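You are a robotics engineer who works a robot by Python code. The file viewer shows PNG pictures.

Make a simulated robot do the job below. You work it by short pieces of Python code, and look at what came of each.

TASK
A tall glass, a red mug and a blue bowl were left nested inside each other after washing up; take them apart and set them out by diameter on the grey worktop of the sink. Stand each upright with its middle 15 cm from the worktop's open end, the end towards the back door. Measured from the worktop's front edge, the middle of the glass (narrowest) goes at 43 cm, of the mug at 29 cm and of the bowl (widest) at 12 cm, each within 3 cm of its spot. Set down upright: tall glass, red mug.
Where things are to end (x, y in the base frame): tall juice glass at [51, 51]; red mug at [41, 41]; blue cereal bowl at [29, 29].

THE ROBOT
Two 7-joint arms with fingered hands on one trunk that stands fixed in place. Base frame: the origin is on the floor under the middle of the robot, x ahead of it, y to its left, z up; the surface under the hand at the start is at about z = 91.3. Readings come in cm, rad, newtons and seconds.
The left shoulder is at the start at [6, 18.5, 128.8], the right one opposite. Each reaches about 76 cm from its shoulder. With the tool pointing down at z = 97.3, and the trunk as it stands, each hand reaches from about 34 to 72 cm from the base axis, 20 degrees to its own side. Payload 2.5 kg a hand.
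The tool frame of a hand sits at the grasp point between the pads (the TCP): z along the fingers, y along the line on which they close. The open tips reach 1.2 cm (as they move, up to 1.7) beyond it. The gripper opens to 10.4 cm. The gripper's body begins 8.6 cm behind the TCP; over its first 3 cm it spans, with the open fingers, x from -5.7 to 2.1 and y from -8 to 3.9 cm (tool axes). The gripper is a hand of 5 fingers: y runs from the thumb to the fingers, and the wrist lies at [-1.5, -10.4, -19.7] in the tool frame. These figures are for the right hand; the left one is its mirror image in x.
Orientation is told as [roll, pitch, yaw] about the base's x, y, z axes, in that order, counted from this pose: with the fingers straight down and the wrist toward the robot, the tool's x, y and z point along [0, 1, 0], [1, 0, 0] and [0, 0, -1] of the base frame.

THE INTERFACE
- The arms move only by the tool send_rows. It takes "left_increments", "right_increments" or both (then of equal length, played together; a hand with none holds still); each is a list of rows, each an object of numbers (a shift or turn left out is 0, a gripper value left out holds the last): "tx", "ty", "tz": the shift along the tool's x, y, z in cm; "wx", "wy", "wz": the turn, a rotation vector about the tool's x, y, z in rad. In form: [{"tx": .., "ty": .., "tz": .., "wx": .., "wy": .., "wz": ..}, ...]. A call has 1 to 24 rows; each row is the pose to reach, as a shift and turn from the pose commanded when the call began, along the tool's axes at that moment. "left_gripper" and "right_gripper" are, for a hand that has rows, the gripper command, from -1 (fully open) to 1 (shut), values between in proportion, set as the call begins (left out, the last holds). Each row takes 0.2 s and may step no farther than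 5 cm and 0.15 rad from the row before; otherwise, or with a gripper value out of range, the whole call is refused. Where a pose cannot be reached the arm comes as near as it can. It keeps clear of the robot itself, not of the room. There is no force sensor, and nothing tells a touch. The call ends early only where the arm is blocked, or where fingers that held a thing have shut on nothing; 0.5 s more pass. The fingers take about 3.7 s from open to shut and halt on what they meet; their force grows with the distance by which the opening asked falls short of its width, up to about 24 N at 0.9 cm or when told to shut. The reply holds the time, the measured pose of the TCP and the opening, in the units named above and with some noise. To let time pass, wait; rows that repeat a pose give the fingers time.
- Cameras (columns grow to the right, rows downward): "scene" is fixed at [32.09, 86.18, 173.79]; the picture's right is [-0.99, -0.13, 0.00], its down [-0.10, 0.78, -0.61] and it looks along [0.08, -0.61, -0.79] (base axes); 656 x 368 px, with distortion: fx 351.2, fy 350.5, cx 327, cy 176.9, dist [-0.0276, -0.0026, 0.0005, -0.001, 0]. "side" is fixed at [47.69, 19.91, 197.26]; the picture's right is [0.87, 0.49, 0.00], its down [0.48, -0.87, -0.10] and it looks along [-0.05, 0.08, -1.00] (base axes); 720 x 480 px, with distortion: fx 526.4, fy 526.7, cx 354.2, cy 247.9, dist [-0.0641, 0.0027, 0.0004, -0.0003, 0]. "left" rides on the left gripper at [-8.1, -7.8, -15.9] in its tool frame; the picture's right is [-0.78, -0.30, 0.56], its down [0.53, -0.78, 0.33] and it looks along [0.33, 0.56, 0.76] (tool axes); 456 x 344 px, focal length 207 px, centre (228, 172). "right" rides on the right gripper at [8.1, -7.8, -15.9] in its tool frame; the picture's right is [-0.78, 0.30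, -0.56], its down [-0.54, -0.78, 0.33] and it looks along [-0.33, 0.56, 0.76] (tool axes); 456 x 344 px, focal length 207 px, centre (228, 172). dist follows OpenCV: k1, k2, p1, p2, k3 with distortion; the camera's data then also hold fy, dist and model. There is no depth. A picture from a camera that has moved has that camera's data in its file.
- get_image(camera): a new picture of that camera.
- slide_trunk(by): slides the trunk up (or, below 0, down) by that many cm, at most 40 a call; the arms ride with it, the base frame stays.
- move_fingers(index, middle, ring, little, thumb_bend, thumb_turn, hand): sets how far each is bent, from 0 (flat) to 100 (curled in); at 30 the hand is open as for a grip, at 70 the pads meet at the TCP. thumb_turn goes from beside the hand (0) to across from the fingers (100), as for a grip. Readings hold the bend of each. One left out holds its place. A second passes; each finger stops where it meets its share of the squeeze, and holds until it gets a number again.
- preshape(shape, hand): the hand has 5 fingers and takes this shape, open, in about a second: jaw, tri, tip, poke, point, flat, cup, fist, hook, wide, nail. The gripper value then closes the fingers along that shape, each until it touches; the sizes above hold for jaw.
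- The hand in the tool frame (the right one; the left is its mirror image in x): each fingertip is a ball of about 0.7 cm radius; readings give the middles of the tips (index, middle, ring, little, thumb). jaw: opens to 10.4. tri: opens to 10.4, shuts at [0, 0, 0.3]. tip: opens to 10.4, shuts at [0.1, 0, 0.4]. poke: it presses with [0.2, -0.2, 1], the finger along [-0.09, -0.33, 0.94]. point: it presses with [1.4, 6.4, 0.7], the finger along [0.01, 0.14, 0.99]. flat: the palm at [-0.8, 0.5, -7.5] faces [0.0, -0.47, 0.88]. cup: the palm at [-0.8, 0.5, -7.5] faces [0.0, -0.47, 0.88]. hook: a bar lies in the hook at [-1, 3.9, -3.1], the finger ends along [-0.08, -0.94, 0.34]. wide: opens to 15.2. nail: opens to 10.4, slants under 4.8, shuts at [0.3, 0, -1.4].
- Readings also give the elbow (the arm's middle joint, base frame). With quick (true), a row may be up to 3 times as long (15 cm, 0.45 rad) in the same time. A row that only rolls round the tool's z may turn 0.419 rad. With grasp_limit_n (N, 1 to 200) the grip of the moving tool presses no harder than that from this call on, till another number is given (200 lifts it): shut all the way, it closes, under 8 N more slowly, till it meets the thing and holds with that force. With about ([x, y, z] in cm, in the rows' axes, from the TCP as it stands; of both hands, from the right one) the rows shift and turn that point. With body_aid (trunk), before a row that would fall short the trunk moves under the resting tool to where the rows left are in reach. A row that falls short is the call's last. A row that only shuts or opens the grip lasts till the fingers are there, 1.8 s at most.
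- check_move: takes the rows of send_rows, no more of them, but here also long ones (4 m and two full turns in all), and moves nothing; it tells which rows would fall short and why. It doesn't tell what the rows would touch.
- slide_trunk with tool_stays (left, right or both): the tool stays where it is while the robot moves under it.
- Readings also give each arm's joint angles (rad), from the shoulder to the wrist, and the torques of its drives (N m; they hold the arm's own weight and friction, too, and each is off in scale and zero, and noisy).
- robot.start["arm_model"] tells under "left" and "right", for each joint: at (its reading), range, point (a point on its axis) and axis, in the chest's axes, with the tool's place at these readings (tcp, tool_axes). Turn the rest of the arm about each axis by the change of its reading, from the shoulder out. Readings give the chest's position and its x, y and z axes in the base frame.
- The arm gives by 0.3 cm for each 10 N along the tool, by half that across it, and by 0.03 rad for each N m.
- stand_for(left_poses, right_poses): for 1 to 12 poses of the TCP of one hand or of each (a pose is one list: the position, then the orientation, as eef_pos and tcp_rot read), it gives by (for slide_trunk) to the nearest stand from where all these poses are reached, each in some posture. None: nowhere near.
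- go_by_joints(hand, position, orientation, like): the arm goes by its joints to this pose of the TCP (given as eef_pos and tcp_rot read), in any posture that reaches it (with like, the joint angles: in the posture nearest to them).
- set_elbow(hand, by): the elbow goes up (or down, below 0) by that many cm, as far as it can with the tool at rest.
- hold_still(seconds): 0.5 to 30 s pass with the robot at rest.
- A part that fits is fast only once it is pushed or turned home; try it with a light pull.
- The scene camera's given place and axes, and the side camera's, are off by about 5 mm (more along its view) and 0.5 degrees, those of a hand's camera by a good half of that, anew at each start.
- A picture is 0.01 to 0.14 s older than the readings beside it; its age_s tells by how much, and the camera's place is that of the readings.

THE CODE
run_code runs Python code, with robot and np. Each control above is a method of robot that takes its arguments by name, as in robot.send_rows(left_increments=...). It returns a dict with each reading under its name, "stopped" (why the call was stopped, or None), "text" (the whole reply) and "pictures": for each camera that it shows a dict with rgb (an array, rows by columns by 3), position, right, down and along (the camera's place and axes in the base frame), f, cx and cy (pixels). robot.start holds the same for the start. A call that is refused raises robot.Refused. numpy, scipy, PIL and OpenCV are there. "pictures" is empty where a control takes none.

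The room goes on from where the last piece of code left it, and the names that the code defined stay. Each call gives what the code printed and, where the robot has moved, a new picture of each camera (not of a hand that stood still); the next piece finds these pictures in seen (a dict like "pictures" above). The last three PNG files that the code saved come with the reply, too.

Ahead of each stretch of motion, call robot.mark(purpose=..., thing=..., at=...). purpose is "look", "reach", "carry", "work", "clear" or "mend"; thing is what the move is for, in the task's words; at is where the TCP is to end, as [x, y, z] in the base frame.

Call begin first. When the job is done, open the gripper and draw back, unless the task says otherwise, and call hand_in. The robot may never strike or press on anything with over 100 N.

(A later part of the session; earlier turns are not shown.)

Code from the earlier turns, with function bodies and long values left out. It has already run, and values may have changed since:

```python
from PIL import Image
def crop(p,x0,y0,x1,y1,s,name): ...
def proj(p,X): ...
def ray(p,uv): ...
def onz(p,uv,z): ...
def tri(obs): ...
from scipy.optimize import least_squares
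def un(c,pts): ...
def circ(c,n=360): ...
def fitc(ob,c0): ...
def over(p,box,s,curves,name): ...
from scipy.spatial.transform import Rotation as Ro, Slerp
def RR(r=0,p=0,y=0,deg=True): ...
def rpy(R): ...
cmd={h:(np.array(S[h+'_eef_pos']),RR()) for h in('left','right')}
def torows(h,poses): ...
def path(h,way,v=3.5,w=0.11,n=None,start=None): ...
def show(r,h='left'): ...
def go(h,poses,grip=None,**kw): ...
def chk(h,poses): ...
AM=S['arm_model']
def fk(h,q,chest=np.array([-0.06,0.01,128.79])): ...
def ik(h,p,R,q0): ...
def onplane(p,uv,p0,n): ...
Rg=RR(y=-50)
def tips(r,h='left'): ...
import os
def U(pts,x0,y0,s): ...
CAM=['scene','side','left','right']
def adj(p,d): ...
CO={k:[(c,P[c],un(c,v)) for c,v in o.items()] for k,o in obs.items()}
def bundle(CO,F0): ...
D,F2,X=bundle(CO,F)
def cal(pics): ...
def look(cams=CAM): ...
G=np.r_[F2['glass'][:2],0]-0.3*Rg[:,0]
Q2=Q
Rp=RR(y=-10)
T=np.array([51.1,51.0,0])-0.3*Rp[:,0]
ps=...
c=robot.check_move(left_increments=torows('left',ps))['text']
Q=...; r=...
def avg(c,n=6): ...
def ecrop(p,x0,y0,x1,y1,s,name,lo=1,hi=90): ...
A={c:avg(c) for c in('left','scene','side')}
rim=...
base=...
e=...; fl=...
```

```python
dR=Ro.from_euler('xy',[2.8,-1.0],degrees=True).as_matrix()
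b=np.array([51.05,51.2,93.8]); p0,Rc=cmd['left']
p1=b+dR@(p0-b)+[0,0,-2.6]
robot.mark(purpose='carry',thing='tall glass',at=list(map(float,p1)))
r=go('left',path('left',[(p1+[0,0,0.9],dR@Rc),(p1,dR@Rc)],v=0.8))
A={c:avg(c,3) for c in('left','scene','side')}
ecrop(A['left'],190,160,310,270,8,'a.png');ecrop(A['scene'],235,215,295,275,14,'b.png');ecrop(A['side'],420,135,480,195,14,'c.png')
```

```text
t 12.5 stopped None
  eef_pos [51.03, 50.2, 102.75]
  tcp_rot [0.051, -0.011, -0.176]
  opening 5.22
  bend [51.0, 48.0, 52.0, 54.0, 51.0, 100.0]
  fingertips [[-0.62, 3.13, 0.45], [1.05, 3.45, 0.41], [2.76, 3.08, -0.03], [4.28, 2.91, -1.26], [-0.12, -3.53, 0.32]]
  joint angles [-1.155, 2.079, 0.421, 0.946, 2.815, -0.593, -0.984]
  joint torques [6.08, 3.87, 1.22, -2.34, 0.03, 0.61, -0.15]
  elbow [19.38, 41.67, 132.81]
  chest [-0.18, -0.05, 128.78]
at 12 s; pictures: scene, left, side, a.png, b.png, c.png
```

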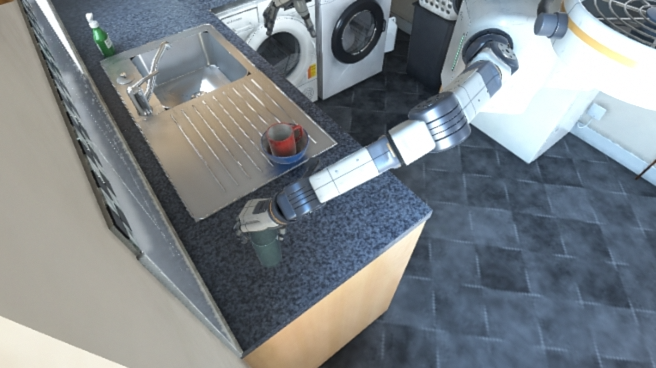

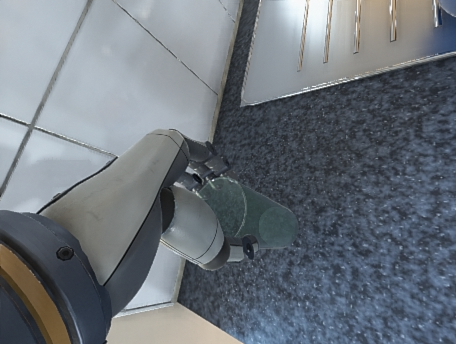

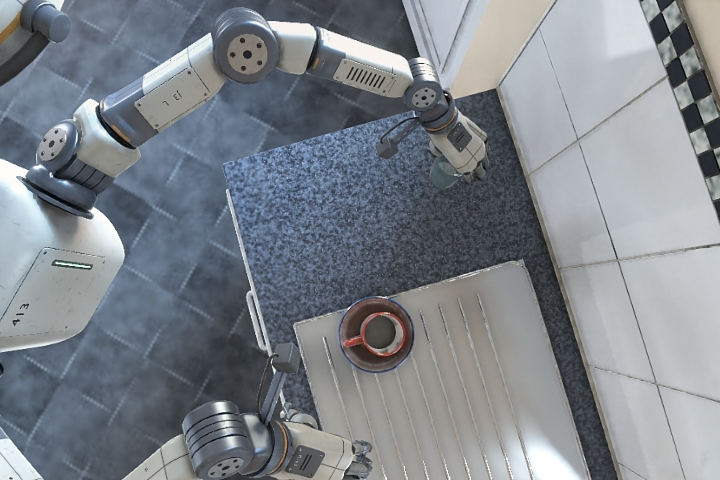

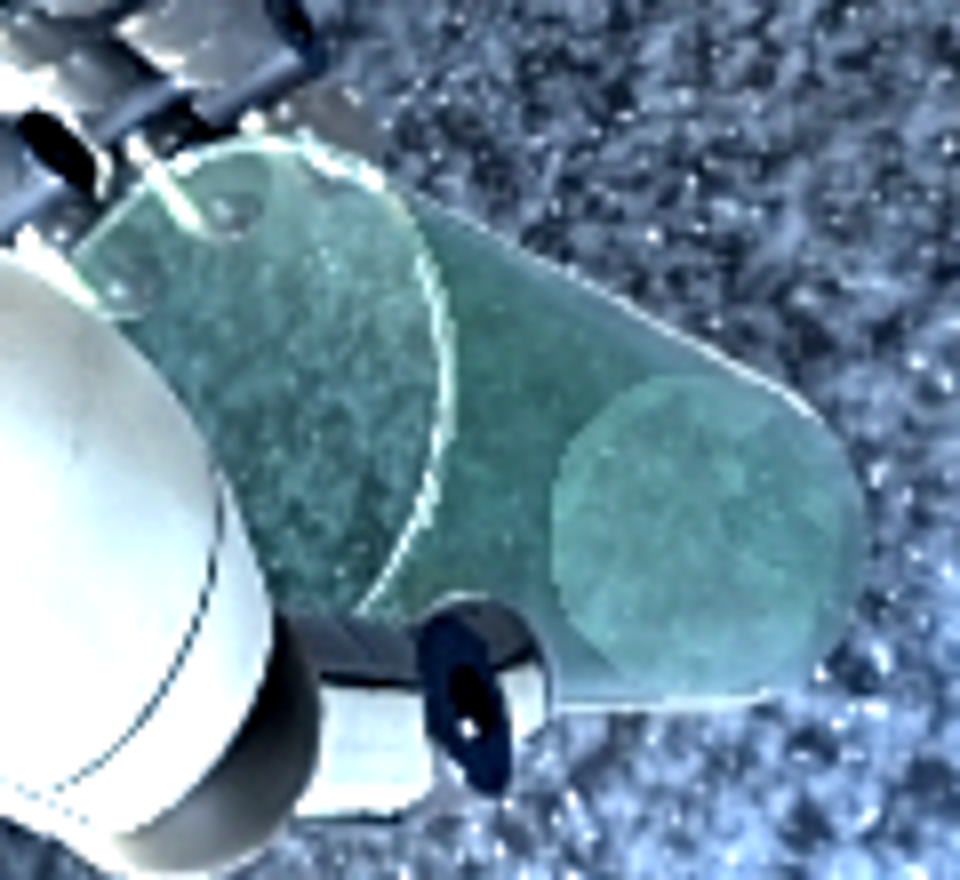

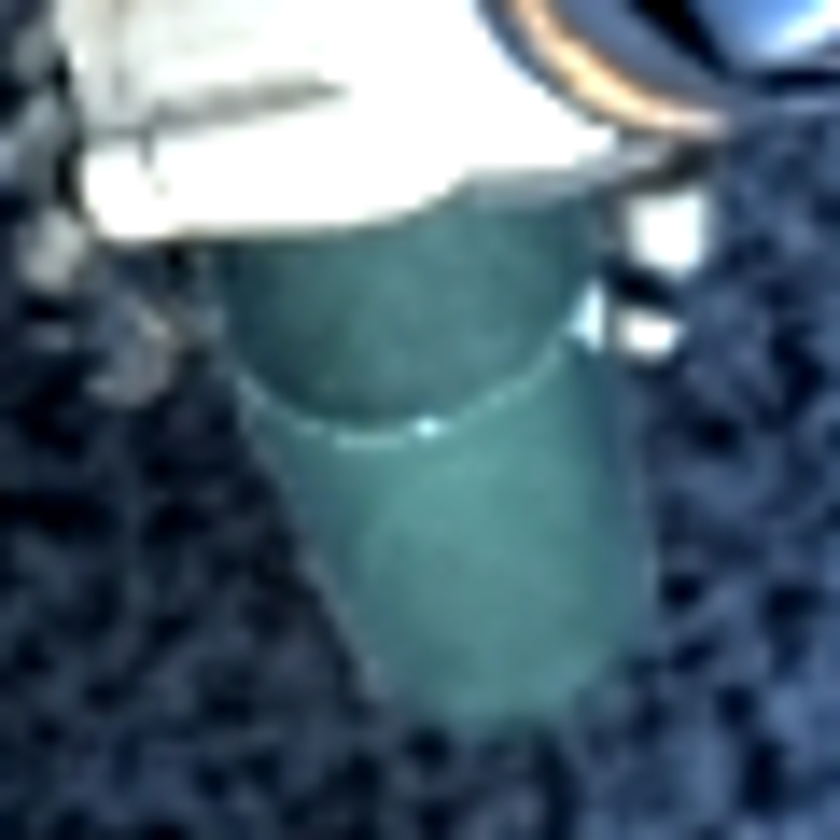

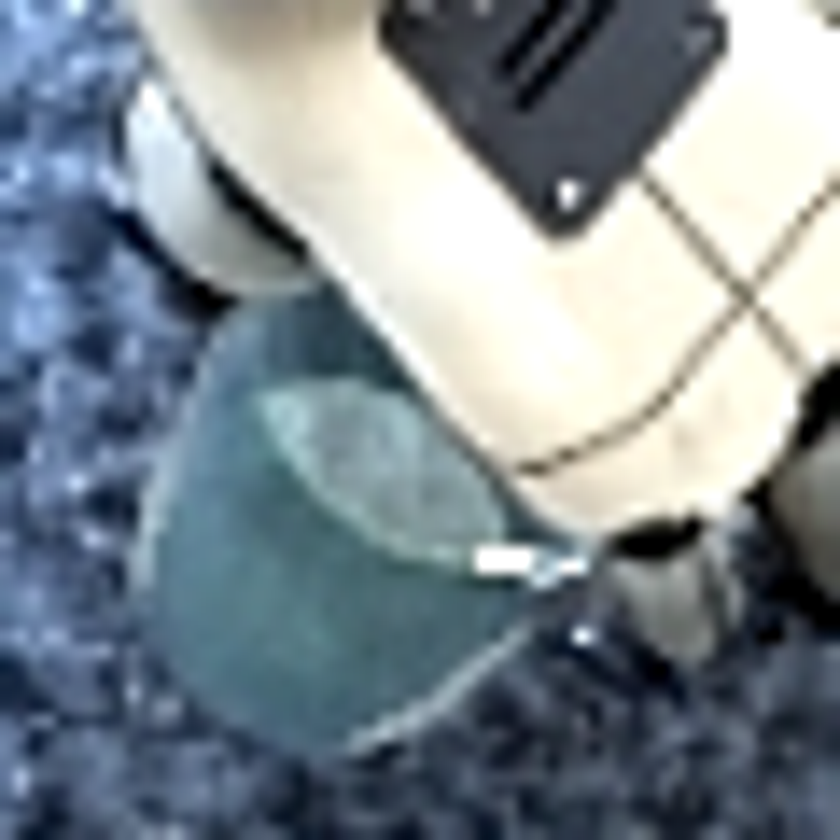

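```python
p0,Rc=cmd['left']
robot.mark(purpose='clear',thing='tall glass',at=list(map(float,p0+[0,0,7])))
r=go('left',[cmd['left']],grip=-0.6)
Q=look()
raw=robot.get_image(camera='right')['pictures']['right']; raws=robot.get_image(camera='side')['pictures']['side']
def unadj(p,c):
    B=np.stack([p['right'],p['down'],p['along']],1); A_=B@Ro.from_rotvec(-D[c][3:]).as_matrix()
    q=dict(p); q['position']=p['position']-A_@D[c][:3]; q['right'],q['down'],q['along']=A_.T; return q
L2=unadj(Q2['left'],'left')
CO['mug'].append(('right',raw,U([(270,360),(770,340),(520,548),(380,514),(680,494),(520,165),(350,222),(700,212)],10,140,8)))
CO['mug'].append(('left',L2,U([(236,420),(410,232),(510,275),(562,400),(520,530),(450,600),(290,290)],170,130,5)))
CO['bowl'].append(('left',L2,U([(570,125),(861,450),(560,762),(380,705),(380,200),(770,218),(780,665)],170,130,5)))
D_,F3,X=bundle(CO,F2)
print({c:(D_[c][:3],np.degrees(D_[c][3:])) for c in D});print(F3);print(X)
D=D_
Q=look()
cs=[circ(F3[k],90) for k in('mug','bowl')]
over(Q['side'],(325,280,435,390),8,cs,'a.png');over(Q['scene'],(245,100,325,180),11,cs,'b.png');over(adj(L2,D['left']),(170,130,350,290),5,cs,'c.png')
```

```text
t 13.8 stopped None
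  eef_pos [50.95, 50.12, 102.28]
  tcp_rot [0.05, -0.007, -0.176]
  opening 8.52
  bend [38.0, 38.0, 38.0, 38.0, 37.0, 98.0]
  fingertips [[-0.64, 4.95, 0.39], [1.12, 4.92, 0.43], [2.73, 4.84, 0.08], [4.33, 4.95, -1.52], [-0.05, -4.95, 0.35]]
  joint angles [-1.162, 2.075, 0.424, 0.948, 2.817, -0.59, -0.99]
  joint torques [8.56, 3.91, 2.5, -2.53, 0.41, 0.46, -0.04]
  elbow [19.45, 41.73, 132.5]
  chest [-0.03, -0.01, 128.86]
rms 0.6564508812878647
{'scene': (array([0.14, 0.24, 0.16]), array([-0.25, -0.2 , -0.18])), 'side': (array([ 0.04, -0.07,  0.18]), array([ 0.17, -0.03, -0.11])), 'left': (array([-0.05,  0.34, -0.19]), array([-0.2 , -0.65,  0.17])), 'right': (array([ 0.18, -0.16, -0.03]), array([-0.04,  0.14,  0.26]))}
{'bowl': array([54.27, 16.48, 97.66,  7.17]), 'mug': array([ 55.22,  17.31, 101.59,   3.91]), 'glass': array([ 55.22,  17.4 , 106.11,   3.14])}
[[10.24 31.35 91.28]
 [39.29 10.01 91.49]
 [73.38 43.73 91.56]]
at 14 s; pictures: scene, left, side, a.png, b.png, c.png
```

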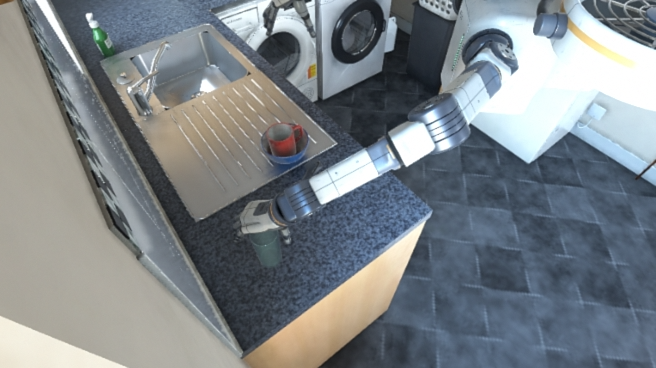

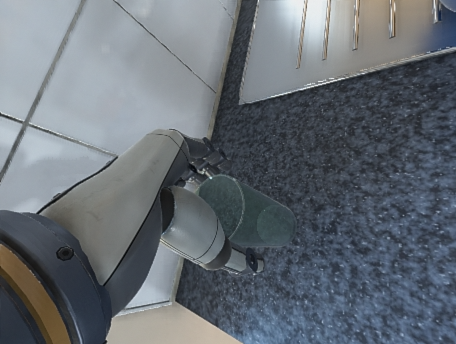

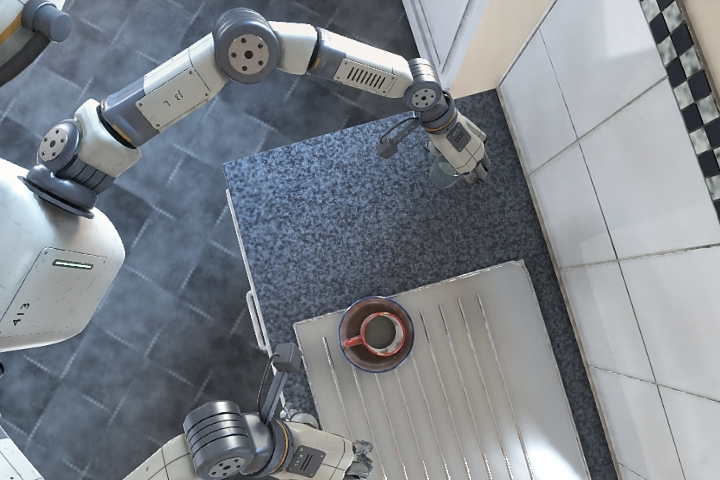

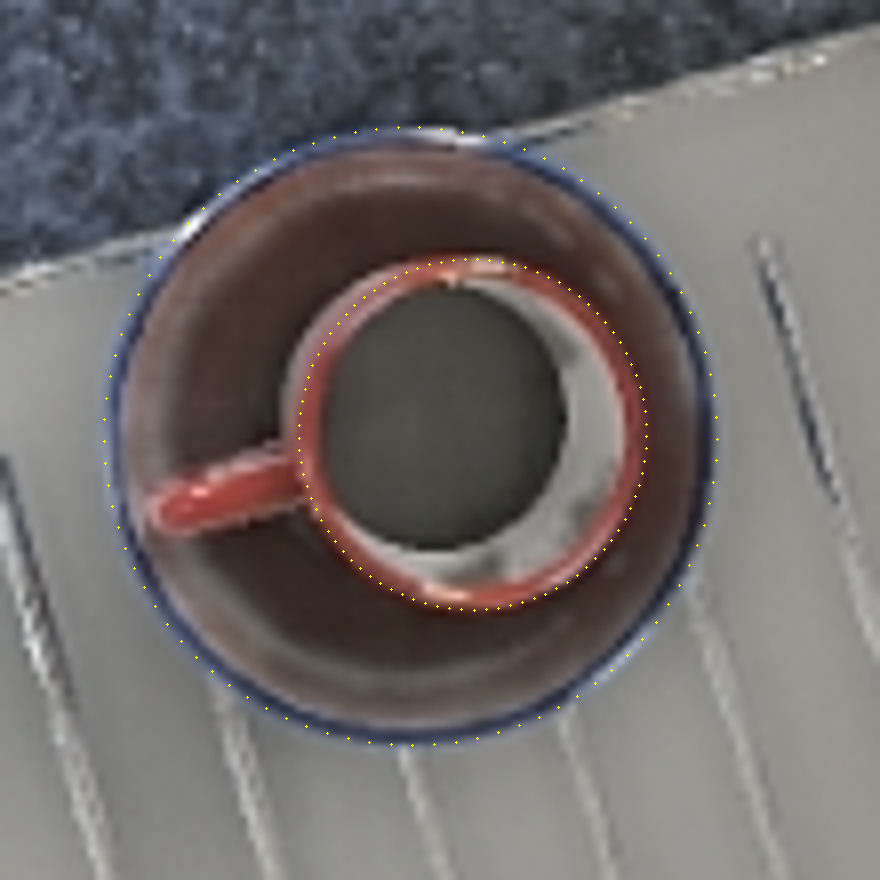

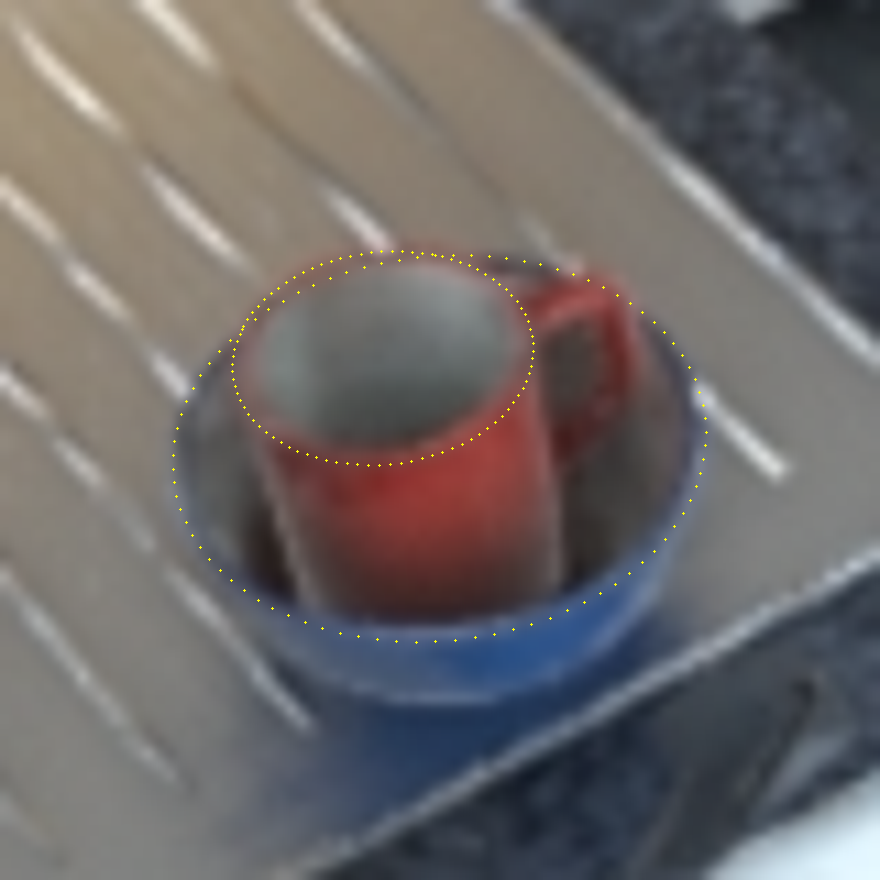

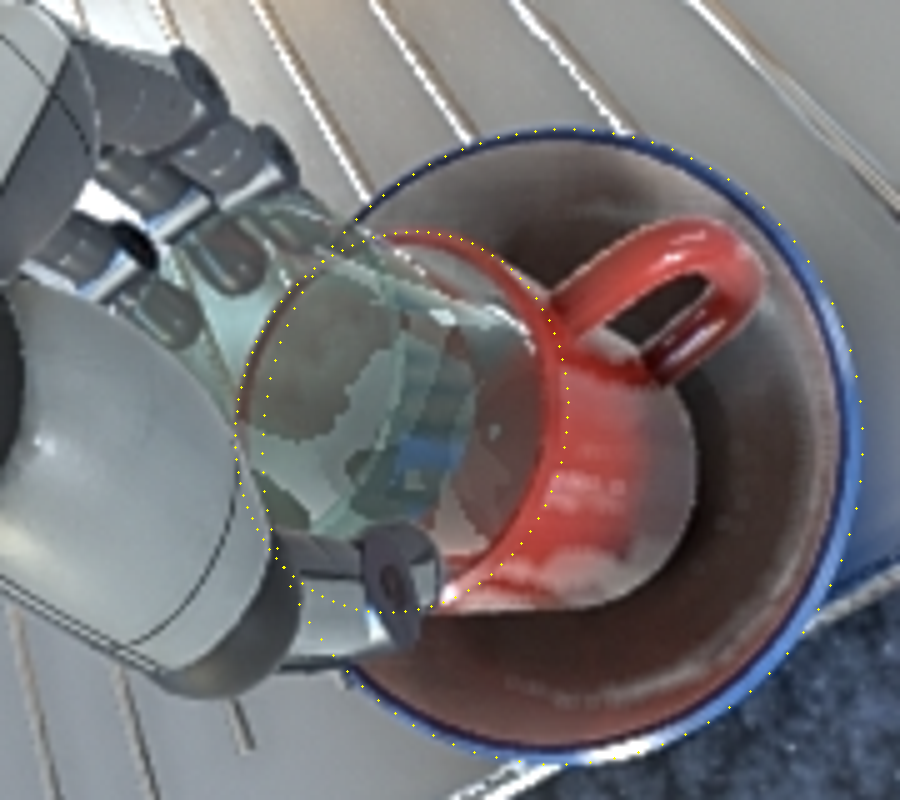

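```python
Rm=RR(y=-45)
M=np.r_[F3['mug'][:2],0]-0.85*Rm[:,0]
p0,Rc=cmd['left']
ps=path('left',[(p0+[0,0,4.2],Rc),(p0+[0.4,-4,6.5],RR(r=2,y=-14)),(M+[-0.6,5,107.5],RR(y=-41)),(M+[0,0,104.2],Rm),(M+[0,0,99.3],Rm)],v=3.0)
print(len(ps)); print(np.array([p for p,_ in ps])); c=robot.check_move(left_increments=torows('left',ps))['text']; print(c)
if c.startswith('every row'):
    robot.mark(purpose='reach',thing='red mug',at=[float(M[0]),float(M[1]),99.3])
    r=go('left',ps,grip=-1)
    Q=look()
    over(Q['left'],(170,130,350,290),5,cs+[tips(r)],'a.png');over(Q['right'],(0,90,160,260),5,cs+[tips(r)],'b.png')
    A={c:avg(c,3) for c in('scene','side')}
    ecrop(A['scene'],235,215,295,275,14,'c1.png');ecrop(A['side'],420,135,480,195,14,'c2.png')
    Image.fromarray(np.hstack([np.array(Image.open('c1.png')),np.array(Image.open('c2.png'))])).save('c.png');os.remove('c1.png'); os.remove('c2.png')
```

```text
17
[[ 50.85  50.16 103.54]
 [ 50.85  50.16 105.59]
 [ 50.94  49.28 107.73]
 [ 51.26  46.11 108.86]
 [ 51.55  43.33 108.84]
 [ 51.87  40.41 108.79]
 [ 52.21  37.39 108.7 ]
 [ 52.55  34.32 108.57]
 [ 52.9   31.25 108.4 ]
 [ 53.25  28.23 108.19]
 [ 53.59  25.31 107.92]
 [ 53.92  22.53 107.61]
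 [ 54.27  19.58 106.84]
 [ 54.59  16.96 104.94]
 [ 54.62  16.71 102.56]
 [ 54.62  16.71 100.46]
 [ 54.62  16.71  99.3 ]]
left hand would fall short: row 16, 17 (row 16: joint 1, 2 at its end (1 is at the shoulder); short by 1.6 cm and 0.0 rad; another posture of the arm reaches the last pose; with body_aid the robot looks for a place from which the rows are in reach)
left fingertips at the last pose, as now bent (base frame): [[57.8, 12.8, 98.9], [59.0, 14.0, 98.9], [60.2, 15.2, 99.2], [61.2, 16.3, 100.8], [51.2, 20.2, 99.0]]
at 14 s; pictures: scene, side
```

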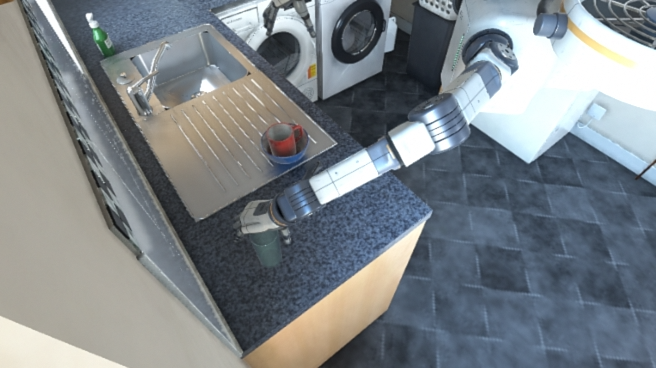

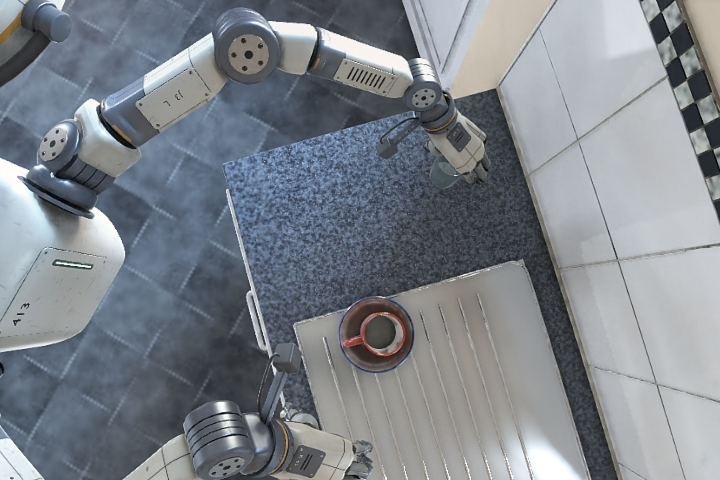

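```python
qn=np.array(r['left_joint angles'])
pa=p0+[0,0,8]; qa,e=ik('left',pa,Rc,qn); print(qa,e)
def ikfix(p,R,q0,j,val,chest=np.array([0,0,128.8])):
    lo,hi=np.array(AM['left']['range']).T
    def res(q):
        a,b,_,_=fk('left',q,chest); return np.r_[a-p,30*Ro.from_matrix(b.T@R).as_rotvec(),10*(q[j]-val)]
    o=least_squares(res,np.clip(q0,lo+.01,hi-.01),bounds=(lo,hi)); return o.x,np.linalg.norm(o.fun)
pb=M+[0,0,110]
q=np.array([0.8,0.32,-0.14,1.36,0.83,-1.63,-0.65])
for v in(-1.5,-1,-0.6,-0.2,0.2,0.6):
    qb,e=ikfix(pb,Rm,q,2,v)
    tr=np.array([fk('left',qa+(qb-qa)*t)[0] for t in np.linspace(0,1,9)])
    u=(pb-pa)/np.linalg.norm(pb-pa); s=np.clip((tr-pa)@u,0,np.linalg.norm(pb-pa)); dev=np.linalg.norm(tr-pa-s[:,None]*u,axis=1).max()
    print(v,qb,round(e,2),'elbow',fk('left',qb)[2][3],'dev',dev); print(tr.T.round(0))
def need(p,R):
    out=[]
    lo,hi=np.array(AM['left']['range']).T
    for dz in(0,4,8,12,16,20,25):
        ch=np.array([0,0,128.8-dz])
        def res(q):
            a,b,_,_=fk('left',q,ch); return np.r_[a-p,30*Ro.from_matrix(b.T@R).as_rotvec(),0.05*(q-qn)]
        o=least_squares(res,np.clip(qn,lo+.01,hi-.01),bounds=(lo,hi)); e=np.linalg.norm(o.fun[:6])
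        if e<0.05: return dz,o.x
print('mug',need(M+[0,0,99.3],Rm)); print('mug place',need(np.array([41,40.3,98.3]),RR(y=-10)))
B=F3['bowl']
for y,t in[(-15,-28),(-45,-28),(-70,-28),(-100,-28),(90,42),(135,42),(-135,42),(-90,42)]:
    d=np.array([np.cos(np.radians(y)),np.sin(np.radians(y)),0])*6.4*np.sign(t)
    print(y,t,need(np.array([B[0],B[1],95.3])+d,RR(p=t,y=y)),need(np.array([29.3,29.1,95.1])+d,RR(p=t,y=y)))
```

```text
[-0.84  2.1   0.25  1.    2.71 -0.72 -0.84] 0.0005747931236097662
-1.5 [ 1.55  0.85 -1.5   1.42  1.7  -0.99 -0.26] 0.0 elbow [ 25.27  37.46 128.47] dev 14.080901107002925
[[ 51.  45.  41.  40.  41.  45.  49.  52.  55.]
 [ 50.  55.  56.  53.  47.  39.  30.  22.  17.]
 [110. 111. 108. 103. 100.  99. 101. 105. 110.]]
-1 [ 1.24  0.78 -1.    1.42  1.44 -1.23 -0.26] 0.0 elbow [ 25.58  36.25 123.09] dev 14.5966287178031
[[ 51.  45.  41.  39.  40.  44.  48.  52.  55.]
 [ 50.  55.  55.  53.  47.  40.  32.  24.  17.]
 [110. 110. 108. 104. 100.  99. 100. 104. 110.]]
-0.6 [ 1.03  0.62 -0.6   1.42  1.19 -1.45 -0.32] 0.0 elbow [ 26.14  33.36 118.56] dev 15.853482915426845
[[ 51.  45.  40.  39.  39.  42.  47.  51.  55.]
 [ 50.  54.  54.  52.  46.  39.  32.  24.  17.]
 [110. 110. 107. 103. 100.  98. 100. 103. 110.]]
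-0.2 [ 0.91  0.36 -0.2   1.42  0.86 -1.69 -0.47] 0.0 elbow [ 27.1   27.77 114.67] dev 17.68389005855895
[[ 51.  44.  40.  38.  38.  42.  46.  51.  55.]
 [ 50.  54.  54.  51.  46.  39.  32.  24.  17.]
 [110. 109. 106. 102.  98.  97.  98. 103. 110.]]
0.2 [ 0.91  0.04  0.2   1.42  0.41 -1.9  -0.75] 0.0 elbow [ 28.36  19.91 113.68] dev 18.762201390015388
[[ 51.  44.  39.  37.  38.  42.  47.  52.  55.]
 [ 50.  54.  55.  52.  47.  40.  32.  24.  17.]
 [110. 109. 105. 101.  97.  95.  97. 102. 110.]]
0.6 [ 1.03 -0.26  0.6   1.42 -0.09 -1.95 -1.1 ] 0.0 elbow [ 29.42  12.79 116.58] dev 17.077509679548022
[[ 51.  44.  39.  38.  40.  45.  50.  54.  55.]
 [ 50.  55.  56.  54.  50.  43.  35.  26.  17.]
 [110. 110. 106. 101.  97.  95.  97. 102. 110.]]
mug (4, array([-1.12,  2.57,  0.53,  1.39,  2.79, -0.4 , -0.87]))
mug place (0, array([-1.03,  1.52,  0.66,  1.75,  1.49, -0.56, -0.02]))
-15 -28 (4, array([-1.15,  2.57,  0.14,  2.07,  2.61,  1.02, -0.41])) (0, array([-1.15,  0.29,  0.67,  2.18,  2.01, -0.58, -1.48]))
-45 -28 (16, array([-1.06,  1.86,  0.77,  1.79,  2.82, -0.33, -1.3 ])) (0, array([-1.15,  0.87,  0.66,  1.76,  2.52, -0.94, -1.88]))
-70 -28 None (0, array([-0.83,  1.35,  0.19,  1.37,  2.78, -1.28, -2.17]))
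-100 -28 None (12, array([-1.13,  1.79,  0.61,  1.18,  2.85, -1.76, -2.18]))
90 42 (16, array([-1.1 ,  2.57,  0.72,  1.04,  2.31, -1.31,  1.76])) (0, array([-0.75,  2.39, -0.47,  1.93,  2.86, -0.29,  0.99]))
135 42 (4, array([-1.08,  2.57,  0.45,  1.59,  2.16, -0.73,  2.88])) (0, array([-0.66,  2.39, -0.64,  2.28,  2.86,  0.09,  1.69]))
-135 42 None (25, array([-0.2 ,  1.98,  0.82,  2.5 ,  2.2 , -1.6 , -1.22]))
-90 42 None (0, array([-1.13,  2.51,  0.48,  2.2 ,  1.36, -0.8 , -0.1 ]))
at 14 s; pictures: none, as the robot has not moved
```

```python
ps=path('left',[(p0+[0,0,4.2],Rc),(p0+[0.4,-4,6.5],RR(r=2,y=-14)),(M+[0,0,108.3],Rm)],v=3.0)
c=robot.check_move(left_increments=torows('left',ps))['text']; print(len(ps),c)
if c.startswith('every row'):
    robot.mark(purpose='reach',thing='red mug',at=[float(M[0]),float(M[1]),99.3])
    r=go('left',ps,grip=-1)
    Q=look()
    over(Q['left'],(170,130,350,290),5,cs+[tips(r)],'a.png');over(Q['right'],(0,90,160,260),5,cs+[tips(r)],'b.png')
    A={c:avg(c,3) for c in('scene','side')}
    ecrop(A['scene'],235,215,295,275,14,'c1.png');ecrop(A['side'],420,135,480,195,14,'c2.png')
    Image.fromarray(np.hstack([np.array(Image.open('c1.png')),np.array(Image.open('c2.png'))])).save('c.png');os.remove('c1.png'); os.remove('c2.png')
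```

```text
15 every row is in reach
left fingertips at the last pose, as now bent (base frame): [[57.8, 12.8, 107.9], [59.0, 14.0, 107.9], [60.2, 15.2, 108.2], [61.2, 16.3, 109.8], [51.2, 20.2, 108.0]]
t 17.1 stopped None
  eef_pos [54.77, 16.71, 108.28]
  tcp_rot [-0.002, 0.002, -0.786]
  opening 9.82
  bend [32.0, 30.0, 30.0, 30.0, 33.0, 97.0]
  fingertips [[-0.62, 5.39, 0.45], [1.05, 5.84, 0.37], [2.84, 5.94, 0.14], [4.4, 5.65, -1.89], [-0.04, -5.92, 0.07]]
  joint angles [-1.077, 2.473, 0.71, 1.412, 2.445, -0.56, -0.578]
  joint torques [10.85, 1.82, 3.27, -1.61, 0.27, 0.72, -0.05]
  elbow [26.14, 34.34, 137.85]
  chest [-0.02, -0.01, 128.81]
at 17 s; pictures: scene, left, side, a.png, b.png, c.png
```

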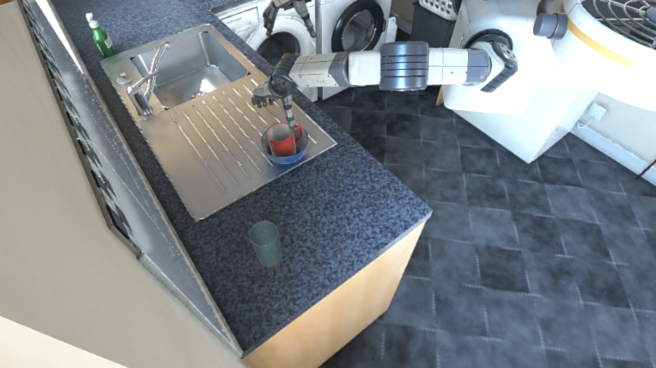

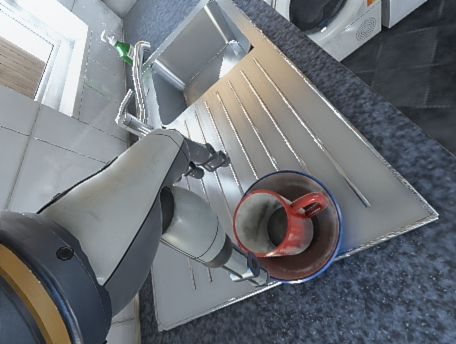

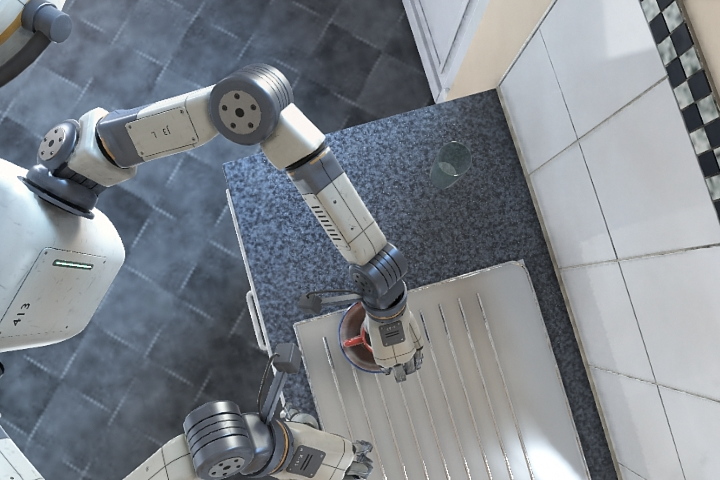

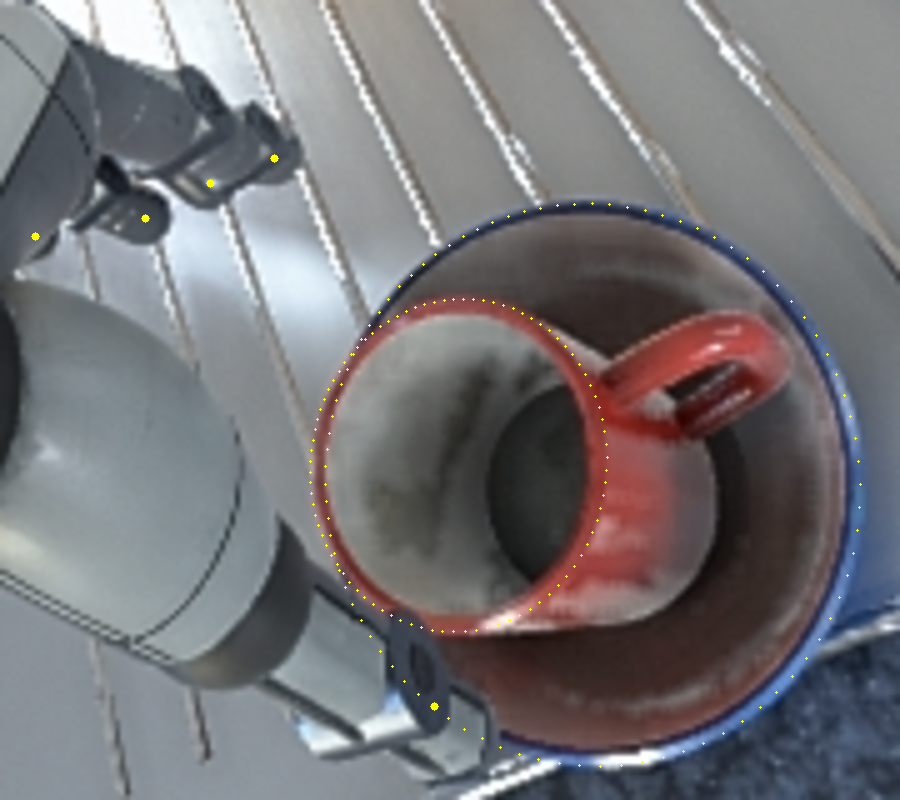

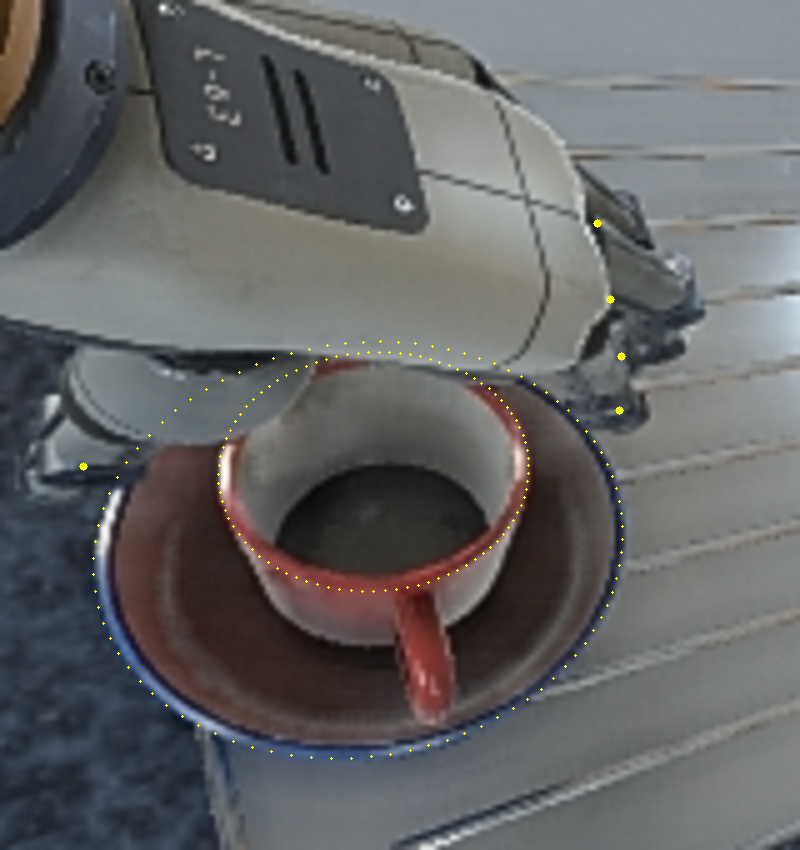

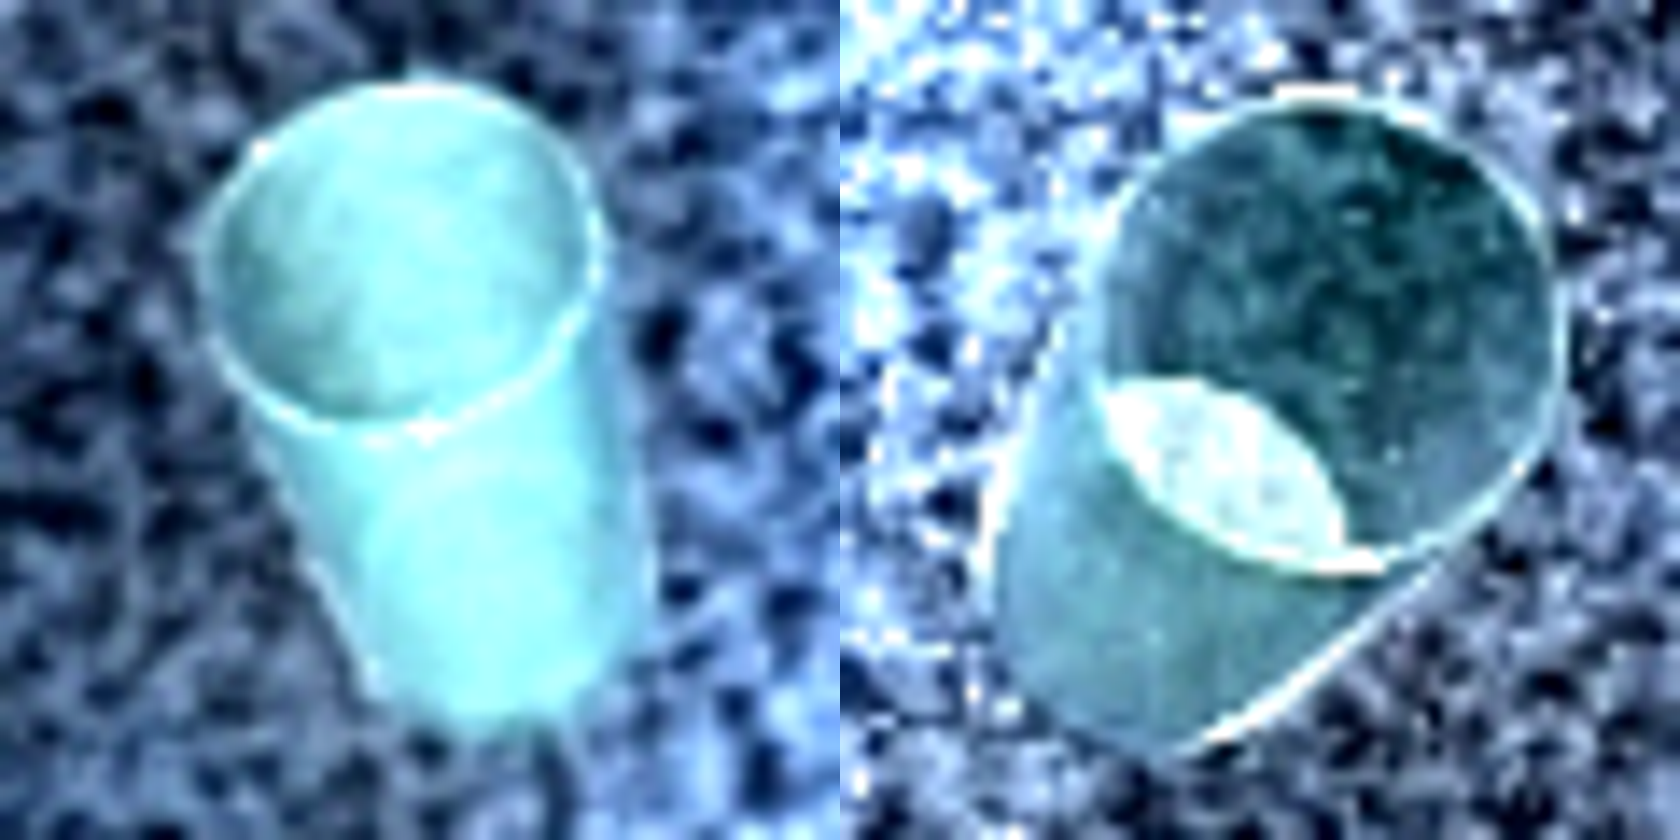

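```python
rim,e=fitc([(A['scene'],U([(195,260),(410,78),(608,250),(380,443),(255,150),(550,360)],235,215,14)),(A['side'],U([(250,320),(480,88),(730,320),(500,577),(660,160),(310,500)],420,135,14))],[51,52,104,3.1]);print('glass rim',rim,e)
print('mug floor',fitc([(Q['left'],U([(487,480),(510,420),(565,385),(500,545),(535,582)],170,130,5)),(Q['right'],U([(280,535),(320,480),(390,464),(450,480),(488,520)],0,90,5)),(Q['side'],U([(567,420),(440,552),(530,510),(530,335),(350,510)],325,280,8))],[55,17,93,3.3]))
print('mug base',fitc([(Q['left'],U([(718,500),(705,560),(670,603),(620,624),(708,450)],170,130,5)),(Q['right'],U([(290,610),(330,637),(375,646),(460,617),(490,585)],0,90,5))],[55,17,93,3.8]))
r=robot.slide_trunk(by=-9); show(r)
for h in cmd: cmd[h]=(cmd[h][0]+[0,0,-9],cmd[h][1])
print(cmd['left'][0],r['right_eef_pos'])
if not r['stopped'] and np.linalg.norm(cmd['left'][0]-r['left_eef_pos'])<0.4:
    r=go('left',[cmd['left']],grip=1,grasp_limit_n=20)
Q=look()
over(Q['left'],(170,120,360,300),5,cs+[tips(r)],'a.png');over(Q['right'],(0,90,160,260),5,cs+[tips(r)],'b.png');over(Q['scene'],(235,55,335,180),7,cs+[tips(r)],'c.png')
```

```text
glass rim [ 51.1   51.1  104.34   3.21] [ 0.02  0.03  0.08  0.05 -0.04 -0.07 -0.11  0.03 -0.07  0.02  0.03  0.04]
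mug floor (array([54.96, 16.95, 93.24,  3.15]), array([-0.04, -0.01,  0.04,  0.  , -0.02,  0.04,  0.12, -0.04, -0.06,  0.1 ,  0.03,  0.05, -0.01, -0.08, -0.1 ]))
mug base (array([55.25, 17.05, 91.27,  3.73]), array([-0.02, -0.04, -0.  ,  0.05,  0.05, -0.06,  0.  ,  0.06, -0.02, -0.02]))
t 18.8 stopped None
  eef_pos [54.8, 16.69, 99.25]
  tcp_rot [-0.001, 0.001, -0.786]
  opening 9.82
  bend [32.0, 30.0, 30.0, 30.0, 33.0, 97.0]
  fingertips [[-0.62, 5.39, 0.45], [1.05, 5.84, 0.37], [2.84, 5.94, 0.14], [4.4, 5.65, -1.89], [-0.04, -5.92, 0.07]]
  joint angles [-1.073, 2.475, 0.703, 1.41, 2.459, -0.559, -0.586]
  joint torques [10.05, 2.08, 3.43, -1.93, 0.26, 0.72, -0.11]
  elbow [26.18, 34.43, 129.27]
  chest [-0.04, 0.0, 119.81]
[54.62 16.71 99.3 ] [53.08, 2.78, 115.04]
t 20.9 stopped None
  eef_pos [54.62, 16.8, 99.22]
  tcp_rot [-0.001, 0.004, -0.788]
  opening 6.78
  bend [44.0, 43.0, 46.0, 48.0, 45.0, 99.0]
  fingertips [[-0.6, 4.08, 0.38], [1.16, 4.3, 0.4], [2.79, 3.81, 0.16], [4.19, 3.87, -1.17], [-0.06, -4.21, 0.29]]
  joint angles [-1.075, 2.475, 0.703, 1.41, 2.457, -0.559, -0.588]
  joint torques [10.66, 2.13, 4.09, -2.52, 0.43, 0.86, -0.01]
  elbow [26.18, 34.43, 129.27]
  chest [-0.03, 0.01, 119.81]
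at 21 s; pictures: scene, right, left, side, a.png, b.png, c.png
```

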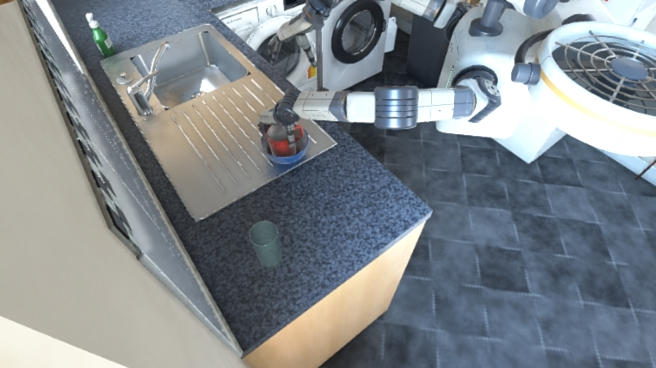

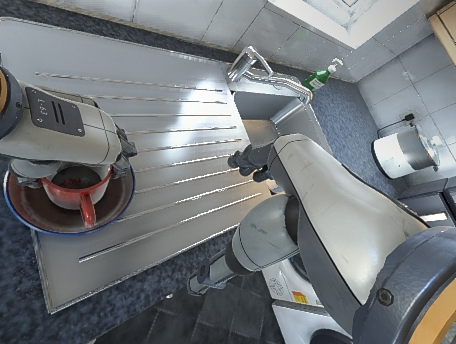

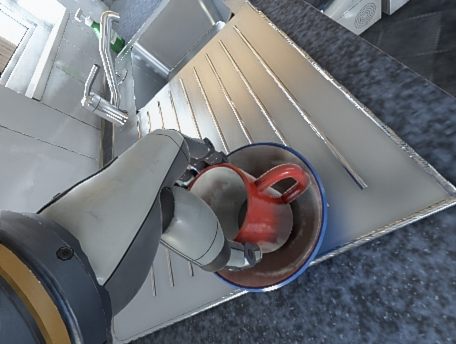

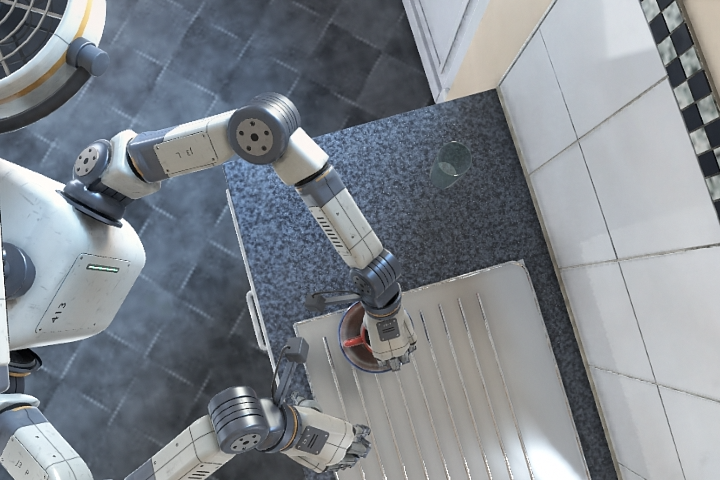

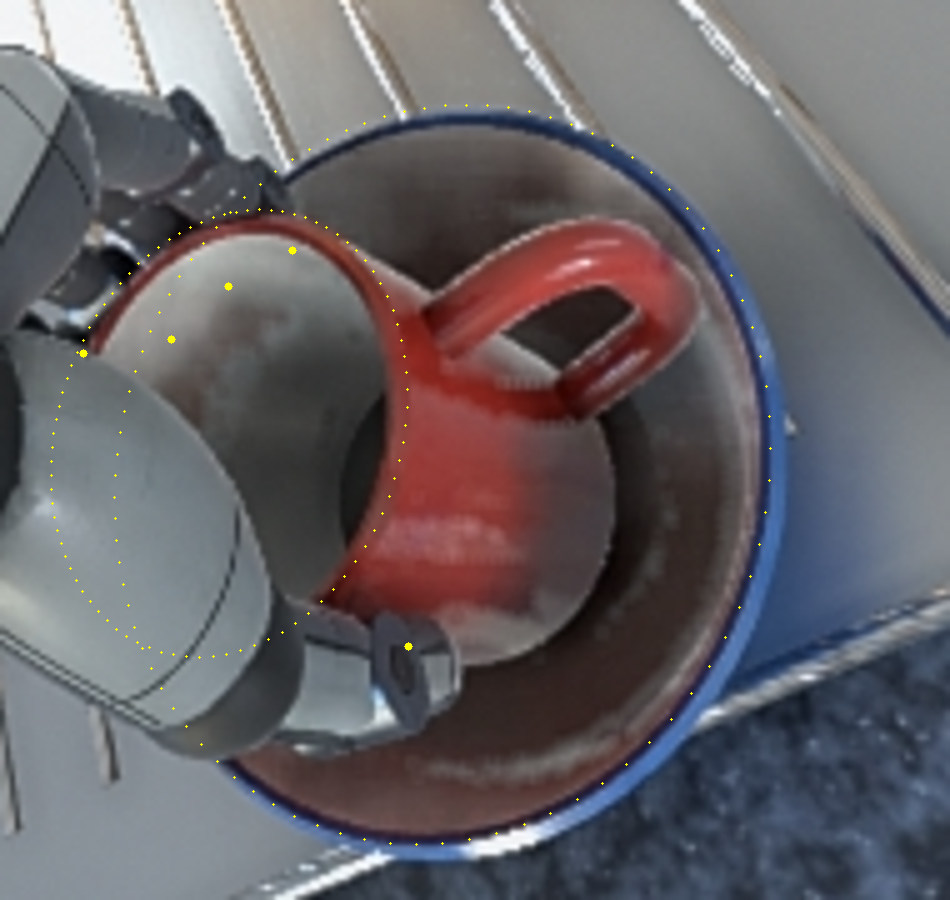

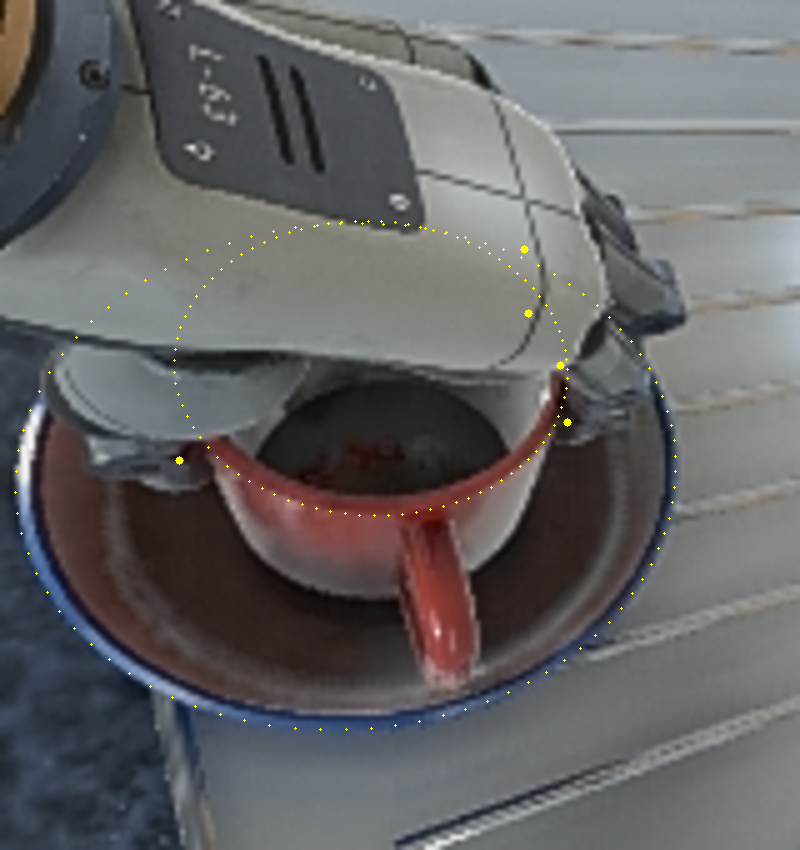

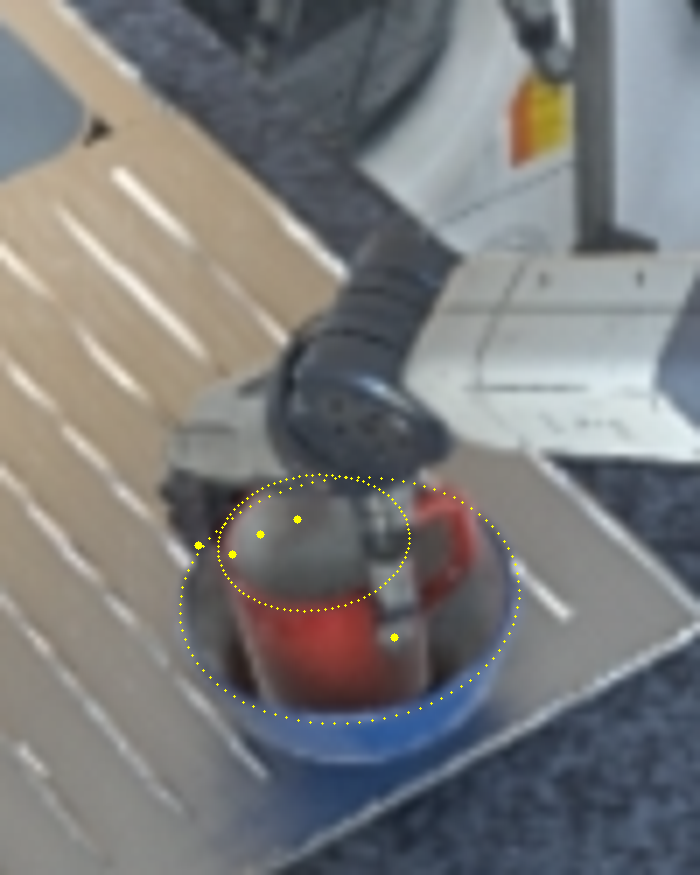

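```python
Q4=Q; r4=r
Rp=RR(y=-13)
T=np.array([41.2,41.1,0])-1.0*Rp[:,0]
ps=path('left',[(M+[0,0,103],Rm),(M+[0,0,106.6],Rm),(M+[-1.8,3,107.8],RR(y=-42)),(M+[-7,11.5,107.3],RR(y=-29)),(T+[0.8,-1.6,103.4],RR(y=-14)),(T+[0,0,100.3],Rp)],v=2.6)
c=robot.check_move(left_increments=torows('left',ps))['text']; print(len(ps),c)
if c.startswith('every row'):
    robot.mark(purpose='carry',thing='red mug',at=[float(T[0]),float(T[1]),98.2])
    r=go('left',ps)
    A={c:avg(c,3) for c in CAM}
    gc=np.array(r['left_eef_pos'])+1.0*Rp[:,0]
    gs=[circ([gc[0],gc[1],gc[2]+2.35,3.9],60),circ([gc[0],gc[1],gc[2]-6.8,3.65],60)]
    over(A['left'],(170,120,360,300),5,gs,'a.png')
    u=proj(A['scene'],gc-[0,0,3])[0].astype(int); box=(u[0]-45,u[1]-45,u[0]+45,u[1]+45); print(box)
    over(A['scene'],box,10,gs,'b.png'); crop(A['right'],0,125,145,250,7,'c.png')
```

```text
17 every row is in reach
left fingertips at the last pose, as now bent (base frame): [[45.0, 38.6, 99.9], [45.5, 40.2, 99.9], [45.4, 41.9, 100.2], [45.8, 43.3, 101.5], [37.0, 41.0, 100.0]]
t 24.7 stopped None
  eef_pos [41.2, 40.14, 100.23]
  tcp_rot [-0.001, -0.001, -0.226]
  opening 6.65
  bend [44.0, 43.0, 47.0, 48.0, 46.0, 100.0]
  fingertips [[-0.67, 4.02, 0.44], [1.11, 4.28, 0.49], [2.58, 3.8, 0.04], [4.21, 3.8, -1.18], [0.16, -4.22, 0.23]]
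  joint angles [0.29, 1.834, -0.506, 1.813, 1.885, -0.675, -0.176]
  joint torques [5.72, 9.09, 5.35, -0.61, 0.26, 1.01, -0.03]
  elbow [5.8, 44.65, 126.31]
  chest [-0.01, 0.02, 119.83]
(np.int64(269), np.int64(171), np.int64(359), np.int64(261))
at 25 s; pictures: scene, left, side, a.png, b.png, c.png
```

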